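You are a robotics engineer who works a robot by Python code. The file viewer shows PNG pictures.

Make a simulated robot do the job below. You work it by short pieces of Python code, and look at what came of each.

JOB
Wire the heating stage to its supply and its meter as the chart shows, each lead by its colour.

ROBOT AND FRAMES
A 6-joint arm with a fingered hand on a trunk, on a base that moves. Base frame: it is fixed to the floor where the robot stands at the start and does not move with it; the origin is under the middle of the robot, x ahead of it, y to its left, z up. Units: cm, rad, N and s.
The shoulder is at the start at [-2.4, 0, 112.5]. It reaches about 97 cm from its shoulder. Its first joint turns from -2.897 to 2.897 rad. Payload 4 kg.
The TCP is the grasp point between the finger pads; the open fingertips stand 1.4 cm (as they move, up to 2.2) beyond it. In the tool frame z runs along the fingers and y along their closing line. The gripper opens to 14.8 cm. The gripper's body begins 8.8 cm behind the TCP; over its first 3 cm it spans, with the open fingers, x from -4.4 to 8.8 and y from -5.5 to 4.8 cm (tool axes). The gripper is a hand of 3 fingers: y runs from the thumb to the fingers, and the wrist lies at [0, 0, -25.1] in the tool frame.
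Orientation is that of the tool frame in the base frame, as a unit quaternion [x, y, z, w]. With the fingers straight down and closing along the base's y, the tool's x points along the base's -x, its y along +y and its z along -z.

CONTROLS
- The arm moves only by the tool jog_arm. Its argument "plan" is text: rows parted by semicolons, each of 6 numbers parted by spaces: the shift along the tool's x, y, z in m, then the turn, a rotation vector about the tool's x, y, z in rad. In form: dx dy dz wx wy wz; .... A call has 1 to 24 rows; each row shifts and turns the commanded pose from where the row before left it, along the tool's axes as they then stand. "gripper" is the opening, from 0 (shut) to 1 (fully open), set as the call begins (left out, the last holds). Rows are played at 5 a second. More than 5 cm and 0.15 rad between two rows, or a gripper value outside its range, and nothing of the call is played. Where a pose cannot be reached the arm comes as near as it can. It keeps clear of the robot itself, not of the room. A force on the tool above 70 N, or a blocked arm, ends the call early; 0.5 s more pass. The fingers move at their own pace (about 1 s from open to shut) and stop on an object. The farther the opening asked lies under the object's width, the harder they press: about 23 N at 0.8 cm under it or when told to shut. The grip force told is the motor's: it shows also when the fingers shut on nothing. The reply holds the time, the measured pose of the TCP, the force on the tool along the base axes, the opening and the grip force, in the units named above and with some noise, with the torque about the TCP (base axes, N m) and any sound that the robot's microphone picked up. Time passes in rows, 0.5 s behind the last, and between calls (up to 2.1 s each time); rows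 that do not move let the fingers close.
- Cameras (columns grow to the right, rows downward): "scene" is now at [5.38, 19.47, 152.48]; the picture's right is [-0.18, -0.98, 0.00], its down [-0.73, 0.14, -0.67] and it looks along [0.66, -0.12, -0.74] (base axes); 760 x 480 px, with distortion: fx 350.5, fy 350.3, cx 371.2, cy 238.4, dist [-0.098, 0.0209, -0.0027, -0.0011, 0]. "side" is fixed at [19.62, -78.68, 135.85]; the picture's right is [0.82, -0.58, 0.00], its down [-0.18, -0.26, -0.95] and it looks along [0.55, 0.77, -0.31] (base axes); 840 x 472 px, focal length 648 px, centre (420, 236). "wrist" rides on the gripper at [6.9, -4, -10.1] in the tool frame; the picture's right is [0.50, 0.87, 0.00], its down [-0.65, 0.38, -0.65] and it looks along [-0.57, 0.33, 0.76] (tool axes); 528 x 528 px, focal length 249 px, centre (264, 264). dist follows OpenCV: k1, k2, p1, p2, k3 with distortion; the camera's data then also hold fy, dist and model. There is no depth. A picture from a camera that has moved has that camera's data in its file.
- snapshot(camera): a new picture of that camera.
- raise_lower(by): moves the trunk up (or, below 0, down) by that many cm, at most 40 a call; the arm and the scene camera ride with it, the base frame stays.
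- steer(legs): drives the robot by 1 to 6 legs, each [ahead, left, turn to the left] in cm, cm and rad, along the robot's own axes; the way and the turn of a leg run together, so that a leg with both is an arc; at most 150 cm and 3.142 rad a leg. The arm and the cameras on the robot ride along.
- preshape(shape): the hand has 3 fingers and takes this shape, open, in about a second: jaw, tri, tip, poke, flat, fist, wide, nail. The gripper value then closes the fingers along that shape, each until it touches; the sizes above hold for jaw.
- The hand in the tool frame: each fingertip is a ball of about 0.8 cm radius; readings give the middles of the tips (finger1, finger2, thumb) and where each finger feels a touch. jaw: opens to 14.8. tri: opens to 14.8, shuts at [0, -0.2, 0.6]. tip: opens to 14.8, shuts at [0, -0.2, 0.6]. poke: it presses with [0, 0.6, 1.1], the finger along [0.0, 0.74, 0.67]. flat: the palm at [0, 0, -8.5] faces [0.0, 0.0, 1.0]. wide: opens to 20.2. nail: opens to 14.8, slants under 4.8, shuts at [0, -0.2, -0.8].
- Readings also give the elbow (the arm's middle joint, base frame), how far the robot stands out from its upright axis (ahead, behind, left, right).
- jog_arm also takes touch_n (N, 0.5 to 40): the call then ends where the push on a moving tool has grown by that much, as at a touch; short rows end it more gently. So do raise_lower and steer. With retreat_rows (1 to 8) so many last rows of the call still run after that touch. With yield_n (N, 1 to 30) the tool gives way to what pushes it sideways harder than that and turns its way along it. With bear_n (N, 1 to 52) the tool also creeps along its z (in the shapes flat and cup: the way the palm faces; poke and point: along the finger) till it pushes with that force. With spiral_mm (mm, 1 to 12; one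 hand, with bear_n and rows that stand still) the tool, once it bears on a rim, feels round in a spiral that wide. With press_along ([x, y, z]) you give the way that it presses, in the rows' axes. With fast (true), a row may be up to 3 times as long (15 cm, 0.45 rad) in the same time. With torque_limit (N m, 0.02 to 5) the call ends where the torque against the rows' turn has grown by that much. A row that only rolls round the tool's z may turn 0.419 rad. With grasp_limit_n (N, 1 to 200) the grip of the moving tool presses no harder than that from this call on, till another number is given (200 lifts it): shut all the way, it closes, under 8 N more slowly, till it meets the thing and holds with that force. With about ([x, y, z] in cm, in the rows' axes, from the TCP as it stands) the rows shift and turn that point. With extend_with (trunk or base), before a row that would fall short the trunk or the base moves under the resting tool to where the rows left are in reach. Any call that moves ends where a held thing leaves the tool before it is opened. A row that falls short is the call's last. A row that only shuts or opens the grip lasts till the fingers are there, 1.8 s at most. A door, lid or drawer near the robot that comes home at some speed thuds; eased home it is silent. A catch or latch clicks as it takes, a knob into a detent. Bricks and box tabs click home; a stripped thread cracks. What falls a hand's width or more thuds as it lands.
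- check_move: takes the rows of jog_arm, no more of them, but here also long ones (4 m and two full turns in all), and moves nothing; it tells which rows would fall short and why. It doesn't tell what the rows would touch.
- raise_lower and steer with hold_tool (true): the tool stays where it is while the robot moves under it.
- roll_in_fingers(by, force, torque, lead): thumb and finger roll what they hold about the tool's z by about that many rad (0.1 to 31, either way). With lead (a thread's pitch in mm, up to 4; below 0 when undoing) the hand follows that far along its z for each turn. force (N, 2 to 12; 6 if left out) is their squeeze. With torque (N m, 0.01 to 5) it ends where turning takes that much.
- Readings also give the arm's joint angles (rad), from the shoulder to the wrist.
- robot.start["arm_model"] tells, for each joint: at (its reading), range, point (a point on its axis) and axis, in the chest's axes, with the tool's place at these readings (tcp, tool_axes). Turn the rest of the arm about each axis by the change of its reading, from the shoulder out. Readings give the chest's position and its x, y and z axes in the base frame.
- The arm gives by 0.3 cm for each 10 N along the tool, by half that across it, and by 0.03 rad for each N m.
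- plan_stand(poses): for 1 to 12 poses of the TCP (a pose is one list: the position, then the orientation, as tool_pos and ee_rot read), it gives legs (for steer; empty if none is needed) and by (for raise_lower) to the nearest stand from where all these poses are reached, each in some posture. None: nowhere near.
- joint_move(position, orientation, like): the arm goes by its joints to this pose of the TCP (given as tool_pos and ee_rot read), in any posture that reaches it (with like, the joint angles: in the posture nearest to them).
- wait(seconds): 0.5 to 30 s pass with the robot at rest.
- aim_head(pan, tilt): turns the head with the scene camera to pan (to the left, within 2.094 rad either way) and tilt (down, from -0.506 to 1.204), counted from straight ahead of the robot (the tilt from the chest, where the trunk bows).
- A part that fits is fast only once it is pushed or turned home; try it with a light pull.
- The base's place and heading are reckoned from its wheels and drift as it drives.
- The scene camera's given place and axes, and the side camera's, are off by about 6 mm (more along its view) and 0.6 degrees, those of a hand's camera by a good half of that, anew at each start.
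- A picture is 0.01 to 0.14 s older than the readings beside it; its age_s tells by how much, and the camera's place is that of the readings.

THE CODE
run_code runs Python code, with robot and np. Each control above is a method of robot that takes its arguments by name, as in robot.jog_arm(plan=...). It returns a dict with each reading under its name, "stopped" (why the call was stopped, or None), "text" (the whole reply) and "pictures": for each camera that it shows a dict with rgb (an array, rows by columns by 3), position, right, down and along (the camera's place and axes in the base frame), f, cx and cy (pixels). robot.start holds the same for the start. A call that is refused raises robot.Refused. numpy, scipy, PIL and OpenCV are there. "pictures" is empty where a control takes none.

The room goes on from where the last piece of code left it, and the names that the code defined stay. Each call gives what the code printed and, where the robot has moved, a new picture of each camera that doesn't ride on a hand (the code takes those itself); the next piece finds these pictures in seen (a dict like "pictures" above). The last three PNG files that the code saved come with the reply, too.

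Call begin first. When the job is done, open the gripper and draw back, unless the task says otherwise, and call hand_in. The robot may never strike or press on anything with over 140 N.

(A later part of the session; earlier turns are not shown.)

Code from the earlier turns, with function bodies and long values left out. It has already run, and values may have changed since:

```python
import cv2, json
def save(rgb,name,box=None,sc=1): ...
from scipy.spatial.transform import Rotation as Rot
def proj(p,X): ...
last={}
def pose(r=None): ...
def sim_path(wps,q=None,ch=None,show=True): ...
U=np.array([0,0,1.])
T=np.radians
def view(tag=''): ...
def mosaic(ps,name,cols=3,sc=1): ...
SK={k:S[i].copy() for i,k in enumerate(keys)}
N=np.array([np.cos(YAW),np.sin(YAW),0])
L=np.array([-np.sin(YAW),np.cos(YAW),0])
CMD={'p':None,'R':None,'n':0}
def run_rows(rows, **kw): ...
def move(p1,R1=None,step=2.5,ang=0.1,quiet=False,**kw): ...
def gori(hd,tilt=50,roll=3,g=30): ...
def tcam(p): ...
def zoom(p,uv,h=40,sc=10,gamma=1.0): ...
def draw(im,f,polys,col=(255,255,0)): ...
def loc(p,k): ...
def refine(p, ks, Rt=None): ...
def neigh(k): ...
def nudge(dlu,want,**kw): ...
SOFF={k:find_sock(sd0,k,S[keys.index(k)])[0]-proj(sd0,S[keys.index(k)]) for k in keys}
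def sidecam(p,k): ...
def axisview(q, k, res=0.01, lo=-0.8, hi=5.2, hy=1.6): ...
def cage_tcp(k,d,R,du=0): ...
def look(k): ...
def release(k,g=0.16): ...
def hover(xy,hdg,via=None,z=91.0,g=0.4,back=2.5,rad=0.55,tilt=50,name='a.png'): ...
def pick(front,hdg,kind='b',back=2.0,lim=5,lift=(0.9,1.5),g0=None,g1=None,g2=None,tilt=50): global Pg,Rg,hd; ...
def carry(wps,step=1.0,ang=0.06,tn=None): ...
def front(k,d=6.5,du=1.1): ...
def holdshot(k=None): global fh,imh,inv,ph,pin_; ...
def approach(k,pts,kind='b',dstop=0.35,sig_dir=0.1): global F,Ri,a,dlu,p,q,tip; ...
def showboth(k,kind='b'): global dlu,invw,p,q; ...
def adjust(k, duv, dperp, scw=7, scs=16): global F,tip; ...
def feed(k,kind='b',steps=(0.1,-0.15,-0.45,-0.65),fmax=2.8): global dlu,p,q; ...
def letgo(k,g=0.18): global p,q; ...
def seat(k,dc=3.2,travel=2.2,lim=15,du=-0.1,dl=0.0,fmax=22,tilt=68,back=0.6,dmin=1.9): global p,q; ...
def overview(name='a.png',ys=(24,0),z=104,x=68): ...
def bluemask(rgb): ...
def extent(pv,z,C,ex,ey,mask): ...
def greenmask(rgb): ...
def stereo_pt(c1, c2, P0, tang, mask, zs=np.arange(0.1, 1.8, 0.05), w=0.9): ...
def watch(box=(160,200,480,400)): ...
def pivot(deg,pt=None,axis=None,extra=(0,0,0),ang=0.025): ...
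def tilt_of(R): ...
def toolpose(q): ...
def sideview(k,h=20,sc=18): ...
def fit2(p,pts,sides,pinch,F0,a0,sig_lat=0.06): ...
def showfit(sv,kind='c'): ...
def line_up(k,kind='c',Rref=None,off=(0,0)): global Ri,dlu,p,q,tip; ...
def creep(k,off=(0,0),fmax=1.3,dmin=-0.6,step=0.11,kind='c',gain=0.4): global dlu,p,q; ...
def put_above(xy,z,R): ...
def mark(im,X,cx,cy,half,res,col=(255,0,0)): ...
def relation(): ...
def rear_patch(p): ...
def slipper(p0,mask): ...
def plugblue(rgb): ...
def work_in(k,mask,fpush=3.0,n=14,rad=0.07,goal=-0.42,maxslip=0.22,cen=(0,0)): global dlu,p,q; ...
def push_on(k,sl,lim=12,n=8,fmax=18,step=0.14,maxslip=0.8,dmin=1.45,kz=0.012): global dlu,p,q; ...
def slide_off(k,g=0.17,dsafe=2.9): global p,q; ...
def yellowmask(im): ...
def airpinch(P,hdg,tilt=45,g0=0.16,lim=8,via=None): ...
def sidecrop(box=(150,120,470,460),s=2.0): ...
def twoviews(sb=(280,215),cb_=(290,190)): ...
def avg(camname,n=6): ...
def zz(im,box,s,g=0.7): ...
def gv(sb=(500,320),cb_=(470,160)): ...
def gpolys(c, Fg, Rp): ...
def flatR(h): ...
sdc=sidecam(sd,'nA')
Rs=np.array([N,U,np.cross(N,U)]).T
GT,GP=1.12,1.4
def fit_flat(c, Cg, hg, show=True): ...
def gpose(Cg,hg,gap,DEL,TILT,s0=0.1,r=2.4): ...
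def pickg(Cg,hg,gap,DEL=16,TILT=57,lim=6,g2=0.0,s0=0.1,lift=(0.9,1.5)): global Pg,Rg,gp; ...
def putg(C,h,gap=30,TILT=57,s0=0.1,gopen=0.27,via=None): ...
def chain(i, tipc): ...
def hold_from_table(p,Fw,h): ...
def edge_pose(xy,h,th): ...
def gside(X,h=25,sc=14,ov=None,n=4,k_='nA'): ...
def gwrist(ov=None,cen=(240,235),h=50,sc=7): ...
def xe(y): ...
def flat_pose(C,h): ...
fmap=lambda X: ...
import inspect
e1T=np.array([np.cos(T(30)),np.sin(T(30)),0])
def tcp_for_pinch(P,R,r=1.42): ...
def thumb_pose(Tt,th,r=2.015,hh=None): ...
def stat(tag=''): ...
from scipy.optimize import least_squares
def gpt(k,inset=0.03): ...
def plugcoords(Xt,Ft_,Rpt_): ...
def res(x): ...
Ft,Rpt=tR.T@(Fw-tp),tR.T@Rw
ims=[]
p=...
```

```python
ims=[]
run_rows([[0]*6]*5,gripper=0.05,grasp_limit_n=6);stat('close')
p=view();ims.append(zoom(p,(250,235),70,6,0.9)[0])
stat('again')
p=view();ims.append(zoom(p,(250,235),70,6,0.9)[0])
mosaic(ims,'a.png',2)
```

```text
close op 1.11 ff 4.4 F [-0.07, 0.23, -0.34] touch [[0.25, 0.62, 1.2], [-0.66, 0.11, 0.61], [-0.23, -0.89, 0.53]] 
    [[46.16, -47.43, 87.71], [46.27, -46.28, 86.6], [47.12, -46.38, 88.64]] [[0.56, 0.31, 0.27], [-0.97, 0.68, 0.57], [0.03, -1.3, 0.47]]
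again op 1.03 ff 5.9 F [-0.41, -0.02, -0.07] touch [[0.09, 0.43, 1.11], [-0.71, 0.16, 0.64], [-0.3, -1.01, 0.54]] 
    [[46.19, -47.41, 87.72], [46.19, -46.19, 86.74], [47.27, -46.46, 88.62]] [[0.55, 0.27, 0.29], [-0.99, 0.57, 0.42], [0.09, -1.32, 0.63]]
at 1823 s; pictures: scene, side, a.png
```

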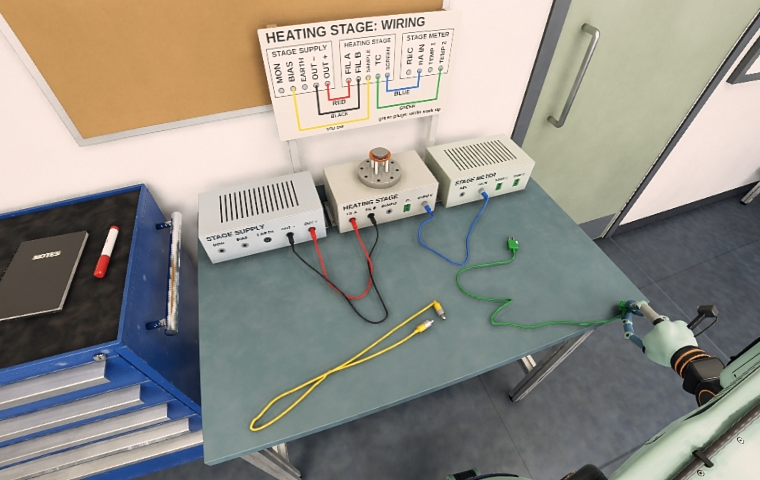

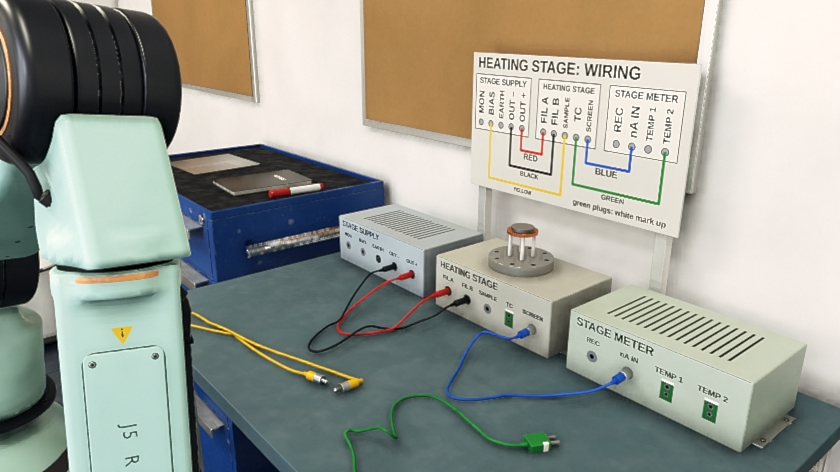

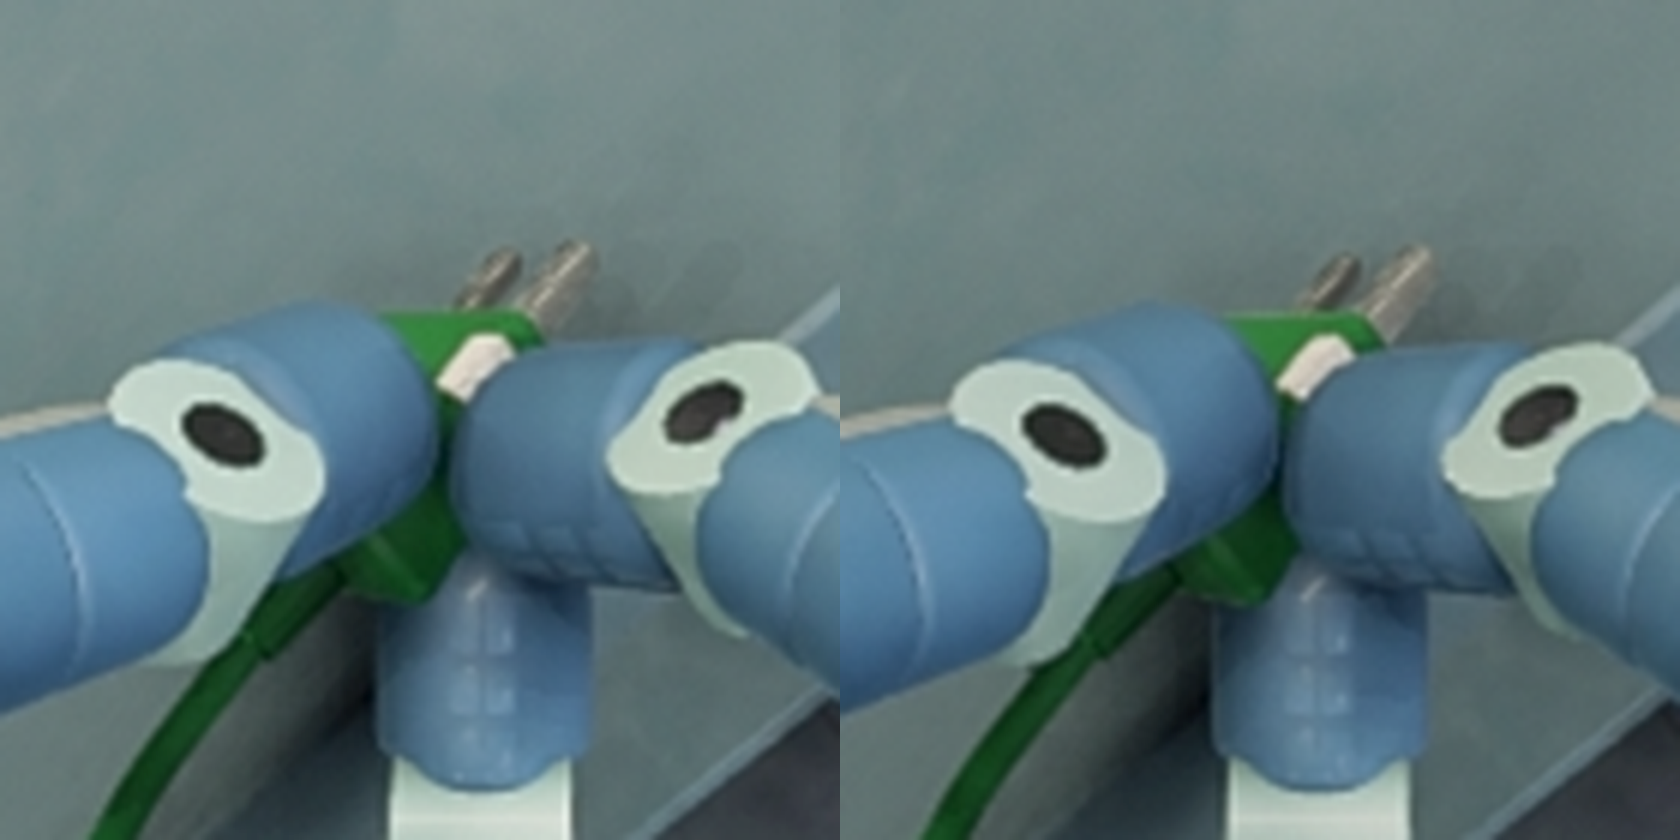

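```python
def gfit(views_,x0F,x0R,pinch=True,w=6,show=True):
    # views_: list of (camera in tool frame, {name: px}); returns pose in the tool frame
    tips=np.array(last['fingertips'])
    def res(x):
        F_=x[:3];R_=x0R@Rot.from_rotvec(x[3:]).as_matrix();out=[]
        for c_,ob in views_:
            for k,v in ob.items(): out+=list(np.ravel(proj(c_,F_+R_@gpt(k))-v))
        if pinch:
            out.append(w*(R_[:,2]@((tips[1]+tips[2])/2-F_))/0.5)
        return np.array(out)
    s=least_squares(res,np.r_[x0F,0,0,0]);F_=s.x[:3];R_=x0R@Rot.from_rotvec(s.x[3:]).as_matrix()
    if show:
        print('F',F_.round(2),'axis',R_[:,0].round(2),'mark',R_[:,1].round(2),'res',s.fun.round(1))
        for t in last['fingertips']: print('   ',plugcoords(t,F_,R_))
        print('   rel pitch %.1f'%np.degrees(np.arctan2(R_[:,0]@e1T,R_[2,0])),'rel yaw %.1f'%np.degrees(np.arcsin(R_[:,0]@np.cross([0,0,1],e1T))),'rel roll %.1f'%np.degrees(np.arcsin(R_[:,1]@np.cross([0,0,1],e1T))))
    return F_,R_
im,f_,iv=zoom(p,(250,235),70,6,0.9)
ob={k:iv(v) for k,v in {'FM-':(520,315),'RM-':(367,538),'RM+':(415,603),'big':(585,247),'small':(512,257),'sl':(255,645)}.items()}
Ft,Rpt=gfit([(tcam(p),ob)],Ft,Rpt)
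draw(im,f_,gpolys(tcam(p),Ft,Rpt));save(im,'a.png')
P0=CMD['p']
wps=[(P0+U*4,CMD['R']),(np.array([52,-44,93.]),gori(T(-15),60,60)),(np.array([58,-38,91.]),gori(T(-10),52,0))]
sim_path(wps)
```

```text
F [ 0.13 -0.18  2.53] axis [0.59 0.27 0.76] mark [ 0.66  0.38 -0.65] res [ 0.1  0.2 -1.7 -0.3  1.9  1.4 -0.2  0.7 -0.4 -0.5  0.5 -1.4  0.3]
    from rear 1.34 from mark -0.70 n 0.09
    from rear 0.62 from mark 0.28 n 1.08
    from rear 0.78 from mark 0.36 n -1.03
   rel pitch 40.4 rel yaw -3.5 rel roll 0.2
  -> [ 46.098 -46.66   91.912] q [ 1.381  0.796  2.098 -1.22  -1.165  2.899] min|j6| 1.17 margin 0.10 jump 0.04 e 0.0000
  -> [ 52. -44.  93.] q [ 1.325  0.964  1.76  -1.575 -1.439  2.548] min|j6| 1.19 margin 0.14 jump 0.03 e 0.0000
  -> [ 58. -38.  91.] q [ 1.013  0.638  2.154 -1.067 -0.836  1.43 ] min|j6| 0.84 margin 0.41 jump 0.08 e 0.0000
at 1823 s; pictures: a.png
```

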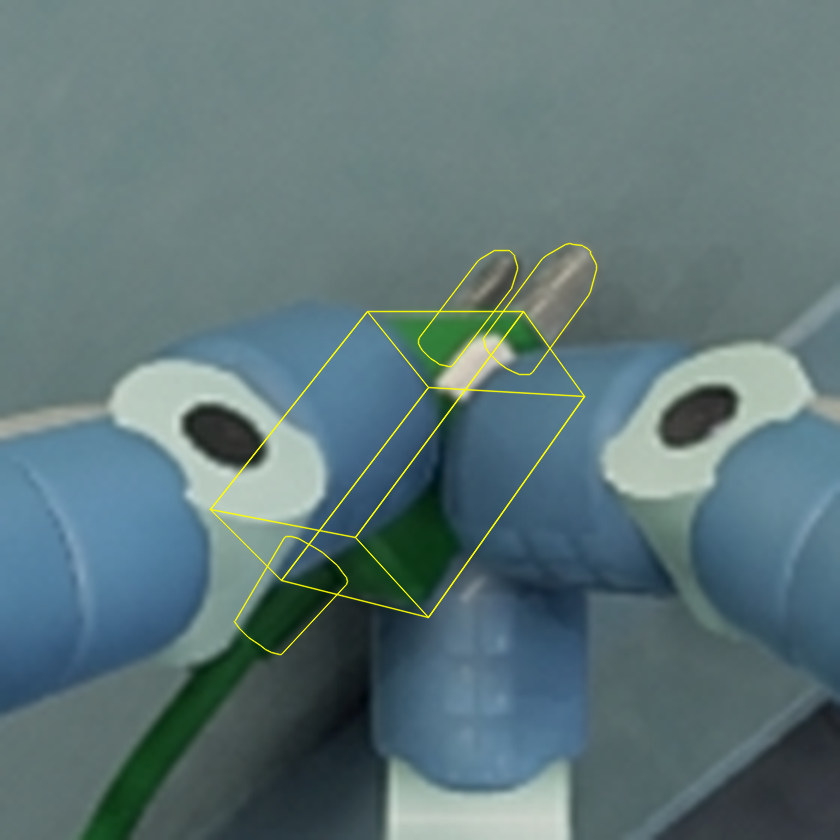

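```python
wps=[(P0+U*3,CMD['R']),(np.array([51,-44,92.]),gori(T(-15),60,70)),(np.array([54,-42,91.5]),gori(T(-13),55,35)),(np.array([58,-38,91.]),gori(T(-10),50,0))]
ims=[]
ok,_=sim_path(wps)
if ok:
    for P_,R_ in wps:
        r=move(P_,R_,step=0.7,ang=0.06)
        p=view();ims.append(zoom(p,(250,235),70,6,0.9)[0])
        if r['stopped'] or r['finger_force']<3: break
stat()
mosaic(ims,'a.png',2,0.7)
```

```text
-> [ 46.098 -46.66   90.912] q [ 1.378  0.822  2.089 -1.21  -1.171  2.881] min|j6| 1.17 margin 0.12 jump 0.03 e 0.0000
  -> [ 51. -44.  92.] q [ 1.345  1.045  1.702 -1.592 -1.534  2.676] min|j6| 1.21 margin 0.14 jump 0.04 e 0.0000
  -> [ 54.  -42.   91.5] q [ 1.239  0.829  1.882 -1.559 -1.17   2.195] min|j6| 1.17 margin 0.37 jump 0.05 e 0.0000
  -> [ 58. -38.  91.] q [ 1.005  0.623  2.145 -1.096 -0.79   1.47 ] min|j6| 0.79 margin 0.42 jump 0.08 e 0.0000
err 0.12/0.001 p [46.13, -46.55, 90.87] F [0.1, 1.1, -0.7] op 0.97 ff 6.0  {'touch': [[0.2, 0.08, 1.03], [-0.76, 0.11, 0.6], [-0.26, -1.02, 0.44]]}
err 0.10/0.007 p [51.08, -43.98, 91.95] F [0.5, -0.1, 0.0] op 1.04 ff 6.0  {'touch': [[0.07, 0.28, 0.94], [-0.65, 0.07, 0.47], [-0.2, -1.01, 0.41]]}
err 0.10/0.002 p [53.9, -41.98, 91.5] F [-0.6, -0.5, -0.6] op 1.03 ff 5.7  {'touch': [[-0.03, 0.21, 0.72], [-0.67, 0.09, 0.53], [-0.11, -1.02, 0.52]]}
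err 0.18/0.005 p [58.13, -37.95, 90.88] F [0.3, -1.6, 0.2] op 1.02 ff 5.9  {'touch': [[0.0, -0.14, 0.65], [-0.79, 0.08, 0.51], [-0.19, -0.92, 0.53]]}
 op 1.03 ff 6.3 F [-0.23, -0.05, 0.25] touch [[0.04, -0.04, 0.72], [-0.69, 0.08, 0.51], [-0.08, -0.87, 0.49]] 
    [[58.75, -38.05, 91.1], [57.98, -38.93, 90.07], [58.31, -36.88, 90.1]] [[0.53, 0.24, 0.35], [-0.99, 0.53, 0.55], [0.04, -1.28, 0.5]]
at 1834 s; pictures: scene, side, a.png
```

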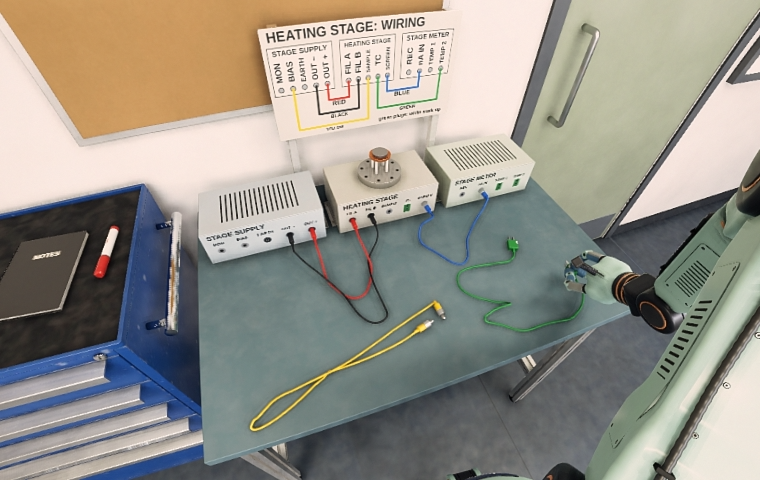

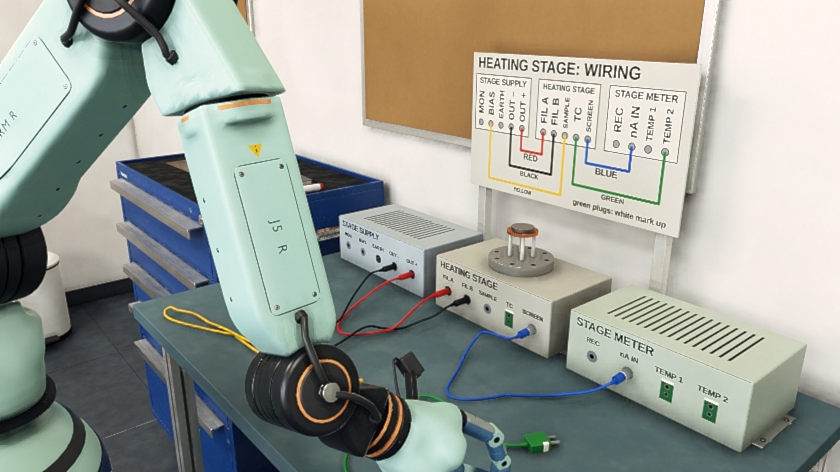

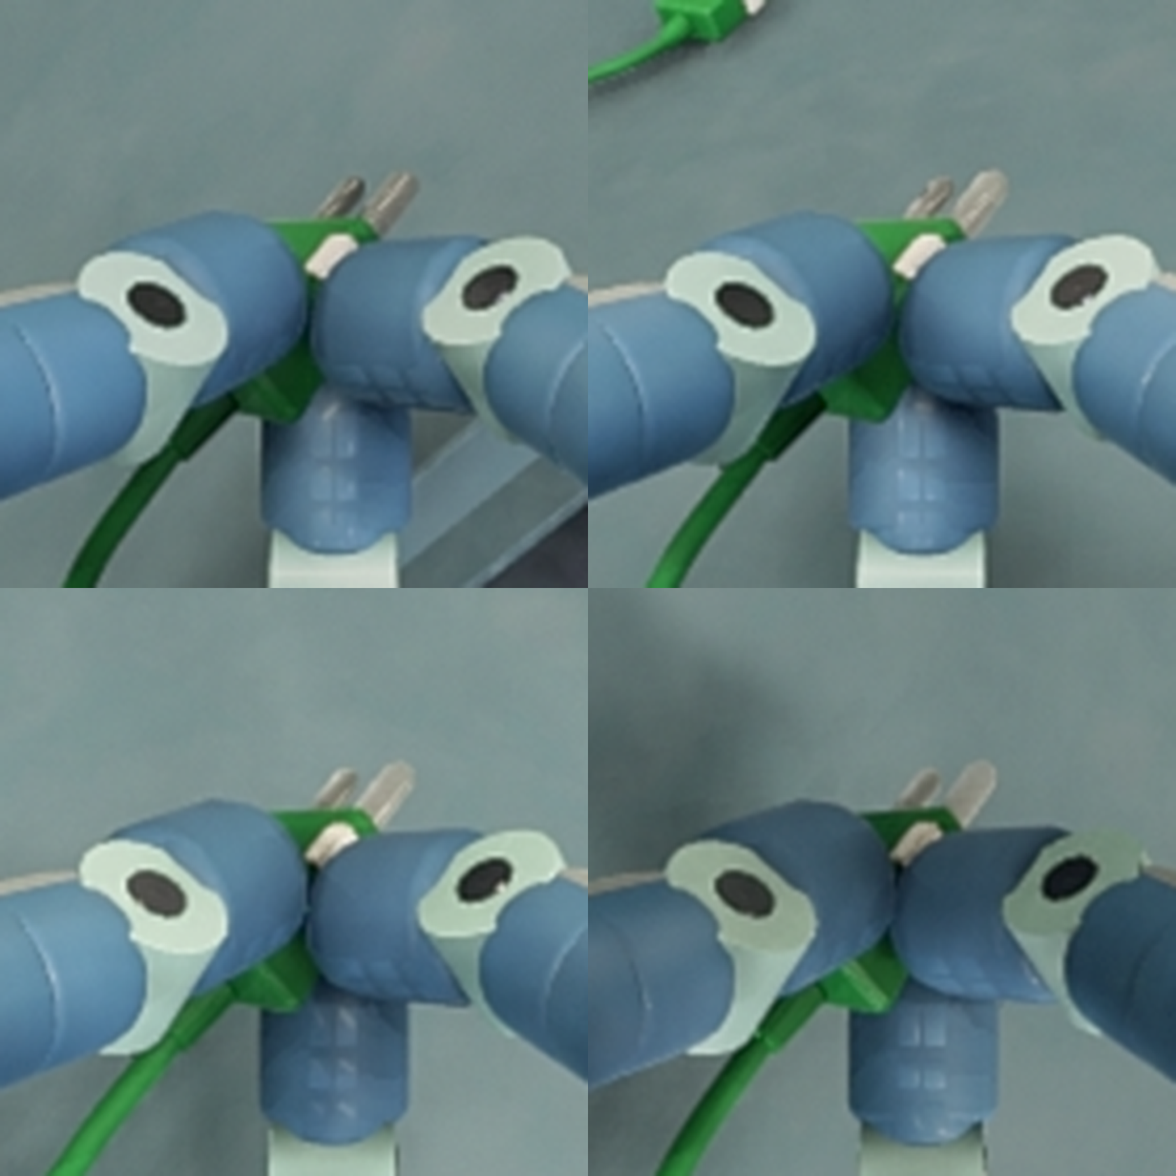

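```python
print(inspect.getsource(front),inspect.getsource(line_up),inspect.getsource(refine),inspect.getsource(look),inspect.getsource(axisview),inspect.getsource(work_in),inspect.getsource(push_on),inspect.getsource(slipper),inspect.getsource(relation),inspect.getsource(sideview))
wps=[(np.array([64,-28,94.]),gori(T(-15),50,0)),(np.array([70,-14,93.]),gori(T(-15),50,0)),(SK['TC']-N*10+L*1.5+U*1.5,gori(T(-15),50,0))]
ok=carry(wps,step=1.0,ang=0.06)
stat()
tp,tR=pose()
p=view()
mosaic([zoom(p,(250,235),70,6,0.9)[0],gside(tp+tR@Ft,h=30,sc=14,k_='SCREEN')],'a.png',2)
```

```text
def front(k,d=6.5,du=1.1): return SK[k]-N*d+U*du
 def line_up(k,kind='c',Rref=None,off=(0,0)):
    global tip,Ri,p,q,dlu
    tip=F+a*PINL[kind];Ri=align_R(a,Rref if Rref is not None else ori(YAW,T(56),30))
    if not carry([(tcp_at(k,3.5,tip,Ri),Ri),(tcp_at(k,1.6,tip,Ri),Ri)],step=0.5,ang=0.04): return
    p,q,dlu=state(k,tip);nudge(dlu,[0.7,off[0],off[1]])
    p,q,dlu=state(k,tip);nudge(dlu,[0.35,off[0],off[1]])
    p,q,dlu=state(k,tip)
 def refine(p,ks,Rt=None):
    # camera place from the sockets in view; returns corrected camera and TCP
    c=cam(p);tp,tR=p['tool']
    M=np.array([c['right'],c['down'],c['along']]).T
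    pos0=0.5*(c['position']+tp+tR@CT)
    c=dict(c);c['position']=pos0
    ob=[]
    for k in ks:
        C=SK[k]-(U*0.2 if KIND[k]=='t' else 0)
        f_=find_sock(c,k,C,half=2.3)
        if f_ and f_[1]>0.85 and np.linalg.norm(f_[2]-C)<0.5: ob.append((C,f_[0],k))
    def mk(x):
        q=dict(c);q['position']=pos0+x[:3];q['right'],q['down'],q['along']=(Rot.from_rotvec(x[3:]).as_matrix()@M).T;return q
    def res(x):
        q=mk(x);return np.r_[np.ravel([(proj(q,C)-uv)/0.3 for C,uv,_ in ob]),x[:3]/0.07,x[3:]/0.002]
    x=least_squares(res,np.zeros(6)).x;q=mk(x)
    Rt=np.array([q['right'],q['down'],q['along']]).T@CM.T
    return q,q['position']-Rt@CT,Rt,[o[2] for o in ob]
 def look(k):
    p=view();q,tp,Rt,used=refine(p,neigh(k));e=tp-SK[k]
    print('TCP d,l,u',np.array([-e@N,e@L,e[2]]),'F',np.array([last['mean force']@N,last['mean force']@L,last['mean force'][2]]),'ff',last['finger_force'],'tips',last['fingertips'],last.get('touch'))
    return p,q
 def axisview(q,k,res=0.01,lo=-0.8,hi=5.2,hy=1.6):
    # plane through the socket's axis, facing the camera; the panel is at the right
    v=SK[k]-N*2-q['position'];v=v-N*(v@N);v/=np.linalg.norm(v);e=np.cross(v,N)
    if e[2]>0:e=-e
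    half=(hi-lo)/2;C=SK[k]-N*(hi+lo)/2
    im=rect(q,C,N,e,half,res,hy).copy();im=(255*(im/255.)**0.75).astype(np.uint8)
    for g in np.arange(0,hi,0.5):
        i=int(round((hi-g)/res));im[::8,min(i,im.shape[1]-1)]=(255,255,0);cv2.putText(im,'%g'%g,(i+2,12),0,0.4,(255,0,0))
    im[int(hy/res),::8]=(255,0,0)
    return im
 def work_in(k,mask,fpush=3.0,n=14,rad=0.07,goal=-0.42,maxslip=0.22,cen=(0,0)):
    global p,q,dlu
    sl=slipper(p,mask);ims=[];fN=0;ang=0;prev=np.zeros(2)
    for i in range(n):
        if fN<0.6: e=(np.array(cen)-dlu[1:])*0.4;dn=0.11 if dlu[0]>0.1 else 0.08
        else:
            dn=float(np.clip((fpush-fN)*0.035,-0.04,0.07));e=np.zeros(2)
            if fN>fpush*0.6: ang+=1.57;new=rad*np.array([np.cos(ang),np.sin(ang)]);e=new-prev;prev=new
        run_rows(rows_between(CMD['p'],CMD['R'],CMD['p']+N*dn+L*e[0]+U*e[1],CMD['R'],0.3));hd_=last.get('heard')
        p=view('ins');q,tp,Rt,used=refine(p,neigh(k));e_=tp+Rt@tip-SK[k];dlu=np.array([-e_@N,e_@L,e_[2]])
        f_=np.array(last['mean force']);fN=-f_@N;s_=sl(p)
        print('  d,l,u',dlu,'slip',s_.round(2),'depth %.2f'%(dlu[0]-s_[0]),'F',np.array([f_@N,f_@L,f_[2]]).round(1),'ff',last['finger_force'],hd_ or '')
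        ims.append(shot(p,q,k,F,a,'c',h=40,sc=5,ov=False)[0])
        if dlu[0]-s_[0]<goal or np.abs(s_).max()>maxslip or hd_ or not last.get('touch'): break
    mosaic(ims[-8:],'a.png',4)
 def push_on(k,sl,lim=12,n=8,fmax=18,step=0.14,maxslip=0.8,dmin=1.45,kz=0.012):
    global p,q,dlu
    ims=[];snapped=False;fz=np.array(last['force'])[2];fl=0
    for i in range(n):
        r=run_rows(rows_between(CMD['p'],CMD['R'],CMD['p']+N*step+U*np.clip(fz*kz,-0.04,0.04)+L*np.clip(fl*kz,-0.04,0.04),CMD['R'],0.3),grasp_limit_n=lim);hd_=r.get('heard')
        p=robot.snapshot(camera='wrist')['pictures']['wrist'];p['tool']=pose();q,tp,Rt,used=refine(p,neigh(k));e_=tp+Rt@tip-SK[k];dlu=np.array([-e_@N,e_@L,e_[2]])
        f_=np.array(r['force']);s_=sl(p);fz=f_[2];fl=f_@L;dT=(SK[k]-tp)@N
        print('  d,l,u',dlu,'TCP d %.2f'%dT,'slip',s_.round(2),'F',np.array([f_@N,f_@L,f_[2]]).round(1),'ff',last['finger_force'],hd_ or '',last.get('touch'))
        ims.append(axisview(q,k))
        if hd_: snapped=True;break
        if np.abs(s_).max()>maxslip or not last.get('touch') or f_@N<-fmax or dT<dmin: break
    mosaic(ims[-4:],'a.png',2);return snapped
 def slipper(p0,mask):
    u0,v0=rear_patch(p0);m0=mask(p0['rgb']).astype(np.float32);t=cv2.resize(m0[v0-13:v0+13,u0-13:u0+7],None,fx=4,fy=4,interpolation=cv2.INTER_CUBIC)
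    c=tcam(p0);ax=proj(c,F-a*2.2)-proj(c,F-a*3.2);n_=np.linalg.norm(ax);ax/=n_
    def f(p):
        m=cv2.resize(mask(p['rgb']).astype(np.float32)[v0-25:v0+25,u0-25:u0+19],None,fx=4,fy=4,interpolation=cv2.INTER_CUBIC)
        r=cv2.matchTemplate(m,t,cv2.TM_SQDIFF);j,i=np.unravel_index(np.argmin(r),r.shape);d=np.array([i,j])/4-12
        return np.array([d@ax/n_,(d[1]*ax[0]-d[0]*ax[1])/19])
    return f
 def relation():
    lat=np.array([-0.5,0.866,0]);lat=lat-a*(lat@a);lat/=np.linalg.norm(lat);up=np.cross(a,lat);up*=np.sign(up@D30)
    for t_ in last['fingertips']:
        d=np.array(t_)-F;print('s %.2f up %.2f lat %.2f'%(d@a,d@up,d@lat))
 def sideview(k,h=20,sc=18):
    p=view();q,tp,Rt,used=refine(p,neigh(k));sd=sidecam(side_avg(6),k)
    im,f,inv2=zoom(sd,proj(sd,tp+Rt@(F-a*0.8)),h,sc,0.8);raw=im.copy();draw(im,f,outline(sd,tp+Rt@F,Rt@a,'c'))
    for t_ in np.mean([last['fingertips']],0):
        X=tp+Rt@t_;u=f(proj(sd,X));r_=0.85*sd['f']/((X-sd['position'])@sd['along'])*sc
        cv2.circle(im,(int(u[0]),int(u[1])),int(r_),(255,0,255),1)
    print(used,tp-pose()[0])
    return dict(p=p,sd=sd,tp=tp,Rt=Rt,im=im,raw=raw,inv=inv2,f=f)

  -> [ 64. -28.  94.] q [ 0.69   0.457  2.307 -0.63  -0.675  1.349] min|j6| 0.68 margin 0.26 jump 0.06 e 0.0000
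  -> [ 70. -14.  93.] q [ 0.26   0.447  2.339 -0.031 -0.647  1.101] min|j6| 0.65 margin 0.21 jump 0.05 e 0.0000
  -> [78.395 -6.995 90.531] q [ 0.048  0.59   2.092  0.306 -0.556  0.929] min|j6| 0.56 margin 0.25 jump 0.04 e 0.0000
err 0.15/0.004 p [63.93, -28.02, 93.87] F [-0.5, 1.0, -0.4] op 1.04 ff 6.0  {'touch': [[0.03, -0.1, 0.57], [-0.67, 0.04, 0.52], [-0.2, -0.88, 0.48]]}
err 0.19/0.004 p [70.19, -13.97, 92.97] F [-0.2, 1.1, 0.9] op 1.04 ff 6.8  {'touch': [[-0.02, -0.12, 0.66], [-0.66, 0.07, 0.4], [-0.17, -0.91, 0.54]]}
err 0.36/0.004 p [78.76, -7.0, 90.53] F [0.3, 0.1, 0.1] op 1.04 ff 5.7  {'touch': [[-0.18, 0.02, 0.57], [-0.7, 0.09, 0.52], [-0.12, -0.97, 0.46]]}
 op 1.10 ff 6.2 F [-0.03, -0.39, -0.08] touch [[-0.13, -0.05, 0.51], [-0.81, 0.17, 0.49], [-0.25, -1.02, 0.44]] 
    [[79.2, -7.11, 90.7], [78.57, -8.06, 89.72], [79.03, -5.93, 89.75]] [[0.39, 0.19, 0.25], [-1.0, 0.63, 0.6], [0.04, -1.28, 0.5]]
at 1845 s; pictures: scene, side, a.png
```

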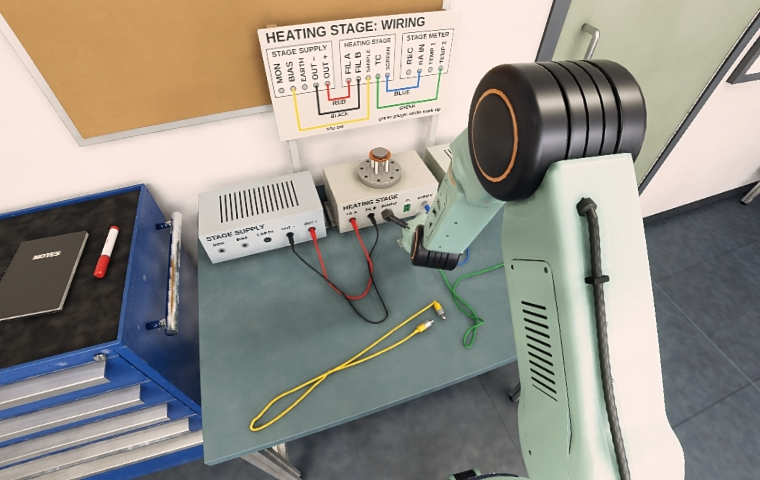

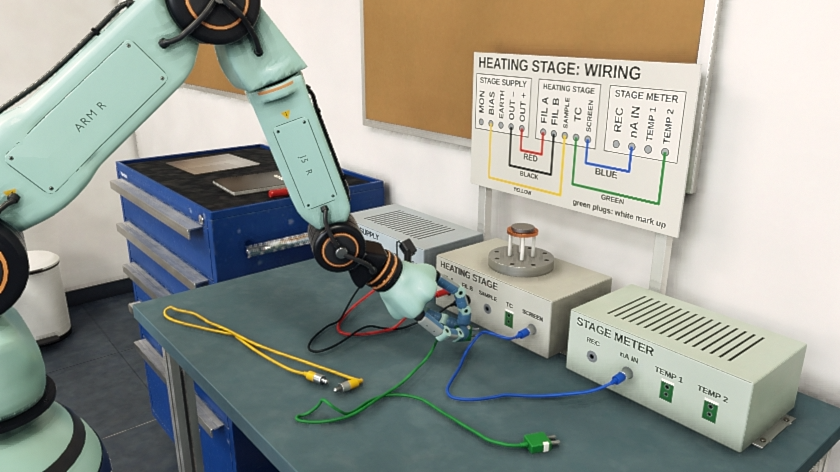

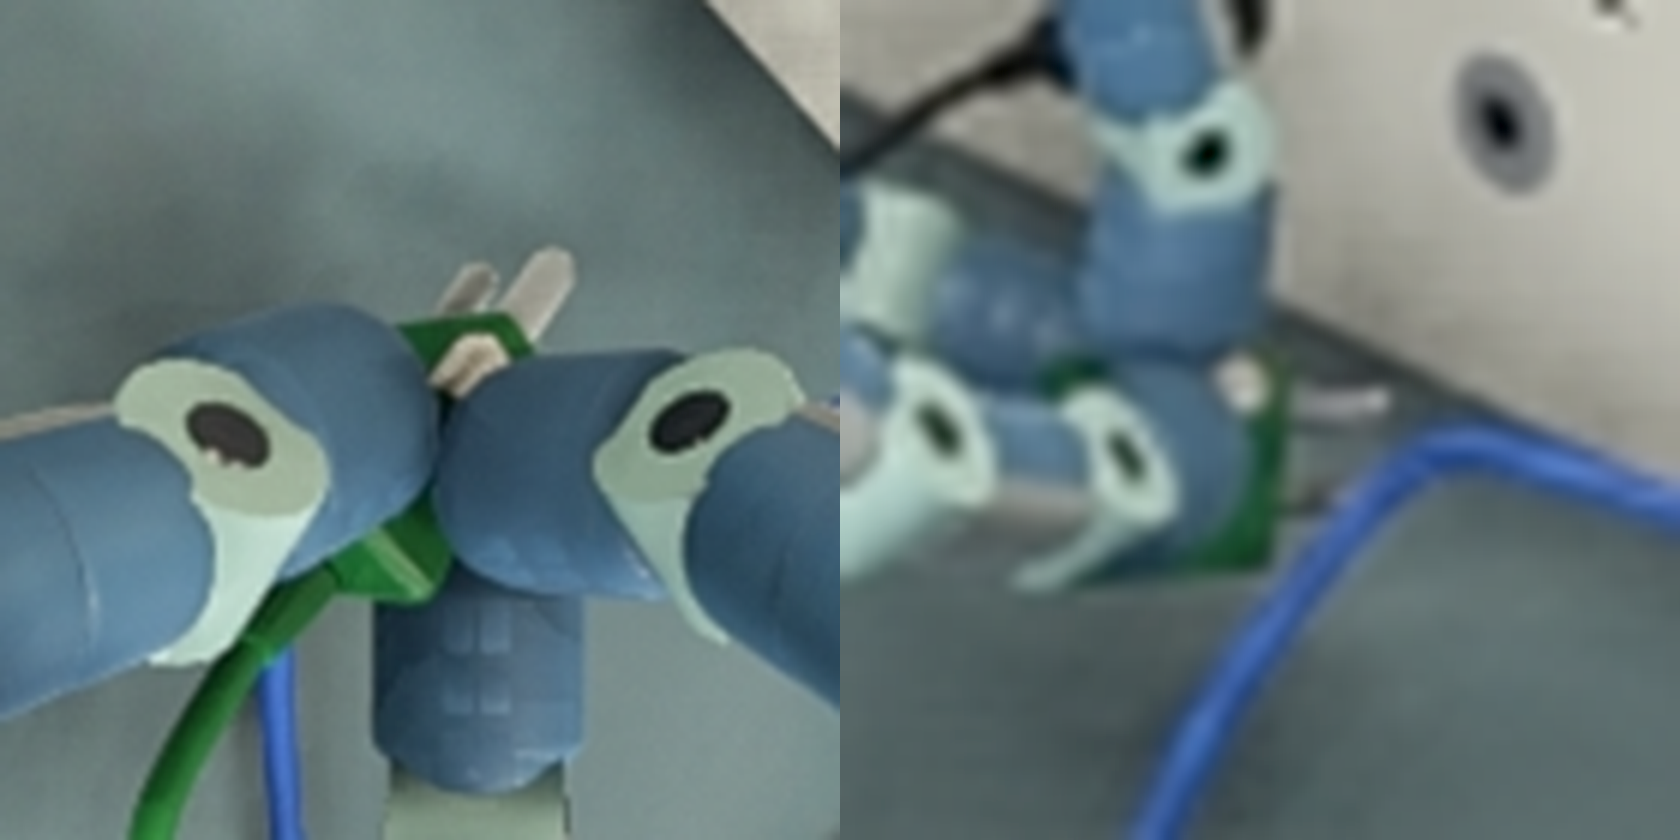

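```python
def toolcam(c,tp,tR):
    d=dict(c);d['position']=tR.T@(np.array(c['position'])-tp)
    for k in ('right','down','along'): d[k]=tR.T@np.array(c[k])
    return d
print(SOFF.keys())
q,tp,Rt,used=refine(p,neigh('TC'));print(used,tp-pose()[0])
ks='TC' if 'TC' in SOFF else 'SCREEN'
sd=sidecam(avg('side',4),ks)
imS,fS,ivS=zoom(sd,proj(sd,pose()[0]+pose()[1]@Ft),30,14,0.8)
im,f_,iv=zoom(p,(250,235),70,6,0.9)
ob={k:iv(v) for k,v in {'FM-':(497,317),'RM-':(373,532),'RM+':(428,600),'big':(563,250),'small':(487,266),'sl':(255,650)}.items()}
Ft,Rpt=gfit([(tcam(p),ob)],Ft,Rpt)
draw(im,f_,gpolys(tcam(p),Ft,Rpt));draw(imS,fS,gpolys(sd,tp+Rt@Ft,Rt@Rpt))
mosaic([im,imS],'a.png',2)
```

```text
dict_keys(['MON', 'BIAS', 'EARTH', 'OUT-', 'OUT+', 'FILA', 'FILB', 'SAMPLE', 'TC', 'SCREEN', 'REC', 'nA', 'T1', 'T2'])
['SAMPLE', 'TC', 'REC'] [-0.127 -0.002  0.023]
F [-0.09 -0.25  2.68] axis [0.53 0.23 0.81] mark [ 0.71  0.39 -0.58] res [ 1.4 -0.6 -2.   0.1  0.5  1.2 -0.7  0.7 -0.6 -0.2  1.3 -1.1  0.2]
    from rear 1.08 from mark -0.81 n 0.20
    from rear 0.71 from mark 0.30 n 1.10
    from rear 0.79 from mark 0.31 n -1.07
   rel pitch 35.4 rel yaw -3.7 rel roll -1.0
at 1845 s; pictures: a.png
```

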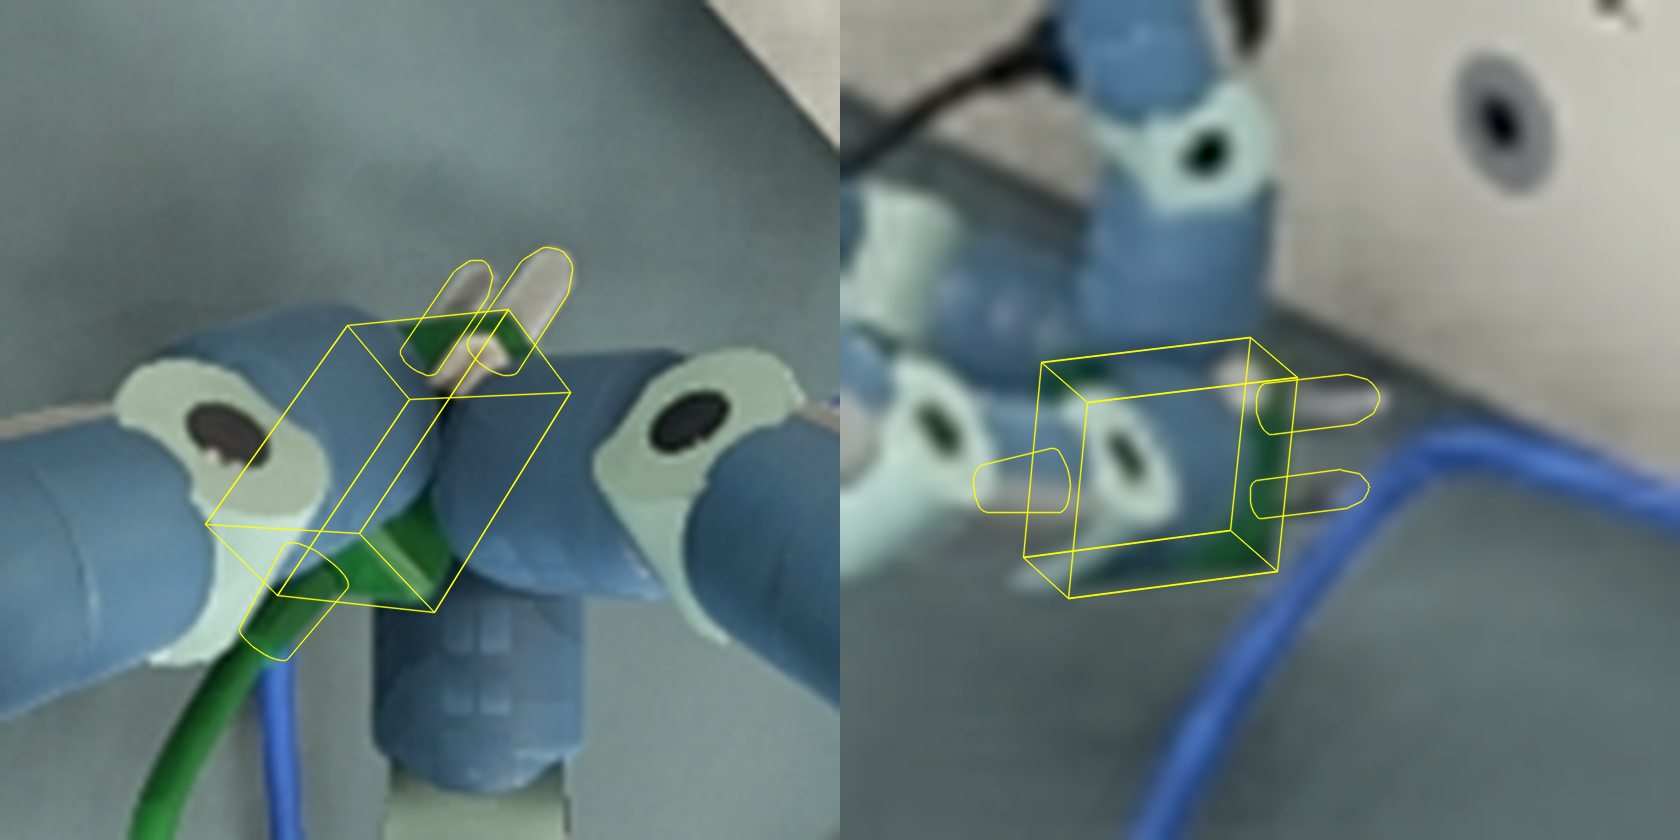

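```python
obS={k:ivS(v) for k,v in {'big':(550,400),'FL+':(432,568)}.items()}
Ft,Rpt=gfit([(tcam(p),ob),(toolcam(sd,tp,Rt),obS)],Ft,Rpt)
print(Rs.round(2))
def gtcp(k,d,l=0,u=0):
    R=Rs@Rpt.T;return SK[k]-N*d+L*l+U*u-R@(Ft+Rpt[:,0]*GP),R
def gstate(k,show=True):
    p=view();q,tp,Rt,used=refine(p,neigh(k));e=tp+Rt@(Ft+Rpt[:,0]*GP)-SK[k];dlu=np.array([-e@N,e@L,e[2]])
    f_=np.array(last['mean force'])
    if show: print(used,'d,l,u',dlu.round(2),'F',np.array([f_@N,f_@L,f_[2]]).round(1),'ff',last['finger_force'])
    return p,q,tp,Rt,dlu
def gshot(p,q,tp,Rt,k,side=True,h=45,sc=9):
    global ivW,ivS,sdc
    im,f_,ivW=zoom(p,(262,225),h,sc,0.8);raw=im.copy()
    draw(im,f_,gpolys(tcam(p),Ft,Rpt))
    for du in (0.56,-0.56):
        u=f_(proj(q,SK[k]+U*du));cv2.circle(im,tuple(int(v) for v in np.ravel(u)),4,(255,0,0),-1)
    out=[raw,im]
    if side:
        sdc=sidecam(avg('side',4),k);imS,fS,ivS=zoom(sdc,proj(sdc,SK[k]-N*2),h*sc//15,15,0.8);rawS=imS.copy()
        draw(imS,fS,gpolys(sdc,tp+Rt@Ft,Rt@Rpt))
        for du in (0.56,-0.56):
            u=fS(proj(sdc,SK[k]+U*du));cv2.circle(imS,tuple(int(v) for v in np.ravel(u)),4,(255,0,0),-1)
        out+=[rawS,imS]
    return out
k='TC'
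ok=carry([gtcp(k,4,0.5,0.6),gtcp(k,1.5)],step=0.5,ang=0.04,tn=3)
p,q,tp,Rt,dlu=gstate(k);nudge(dlu,[0.6,0,0])
p,q,tp,Rt,dlu=gstate(k)
mosaic(gshot(p,q,tp,Rt,k),'a.png',2)
```

```text
F [-0.11 -0.24  2.71] axis [0.53 0.23 0.81] mark [ 0.71  0.39 -0.58] res [ 1.5 -0.5 -2.  -0.   0.5  1.1 -0.7  0.8 -0.6 -0.2  1.4 -1.2 -0.9 -0.1  0.2  0.2  0. ]
    from rear 1.07 from mark -0.84 n 0.18
    from rear 0.69 from mark 0.27 n 1.09
    from rear 0.77 from mark 0.29 n -1.09
   rel pitch 35.5 rel yaw -3.7 rel roll -0.8
[[ 1.    0.    0.07]
 [ 0.07  0.   -1.  ]
 [ 0.    1.    0.  ]]
  -> [80.978 -7.85  91.374] q [ 0.189  0.628  2.038 -0.318 -0.624  1.225] min|j6| 0.56 margin 0.48 jump 0.13 e 0.0000
  -> [83.509 -8.162 90.774] q [ 0.185  0.674  1.945 -0.334 -0.579  1.248] min|j6| 0.58 margin 0.57 jump 0.05 e 0.0000
err 0.09/0.002 p [81.02, -7.77, 91.35] F [-0.3, 0.2, 0.2] op 1.02 ff 5.9  {'touch': [[-0.23, 0.05, 0.56], [-0.69, 0.04, 0.46], [-0.18, -0.99, 0.52]]}
err 0.11/0.002 p [83.41, -8.16, 90.73] F [-0.5, 0.0, -0.4] op 0.97 ff 5.7  {'touch': [[-0.18, 0.15, 0.83], [-0.63, 0.16, 0.48], [-0.22, -0.92, 0.51]]}
['SAMPLE', 'TC'] d,l,u [ 1.58 -0.01  0.05] F [-0.   0.   0.1] ff 6.1
['SAMPLE'] d,l,u [0.54 0.05 0.05] F [-0.   0.1 -0.2] ff 6.3
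at 1851 s; pictures: scene, side, a.png
```

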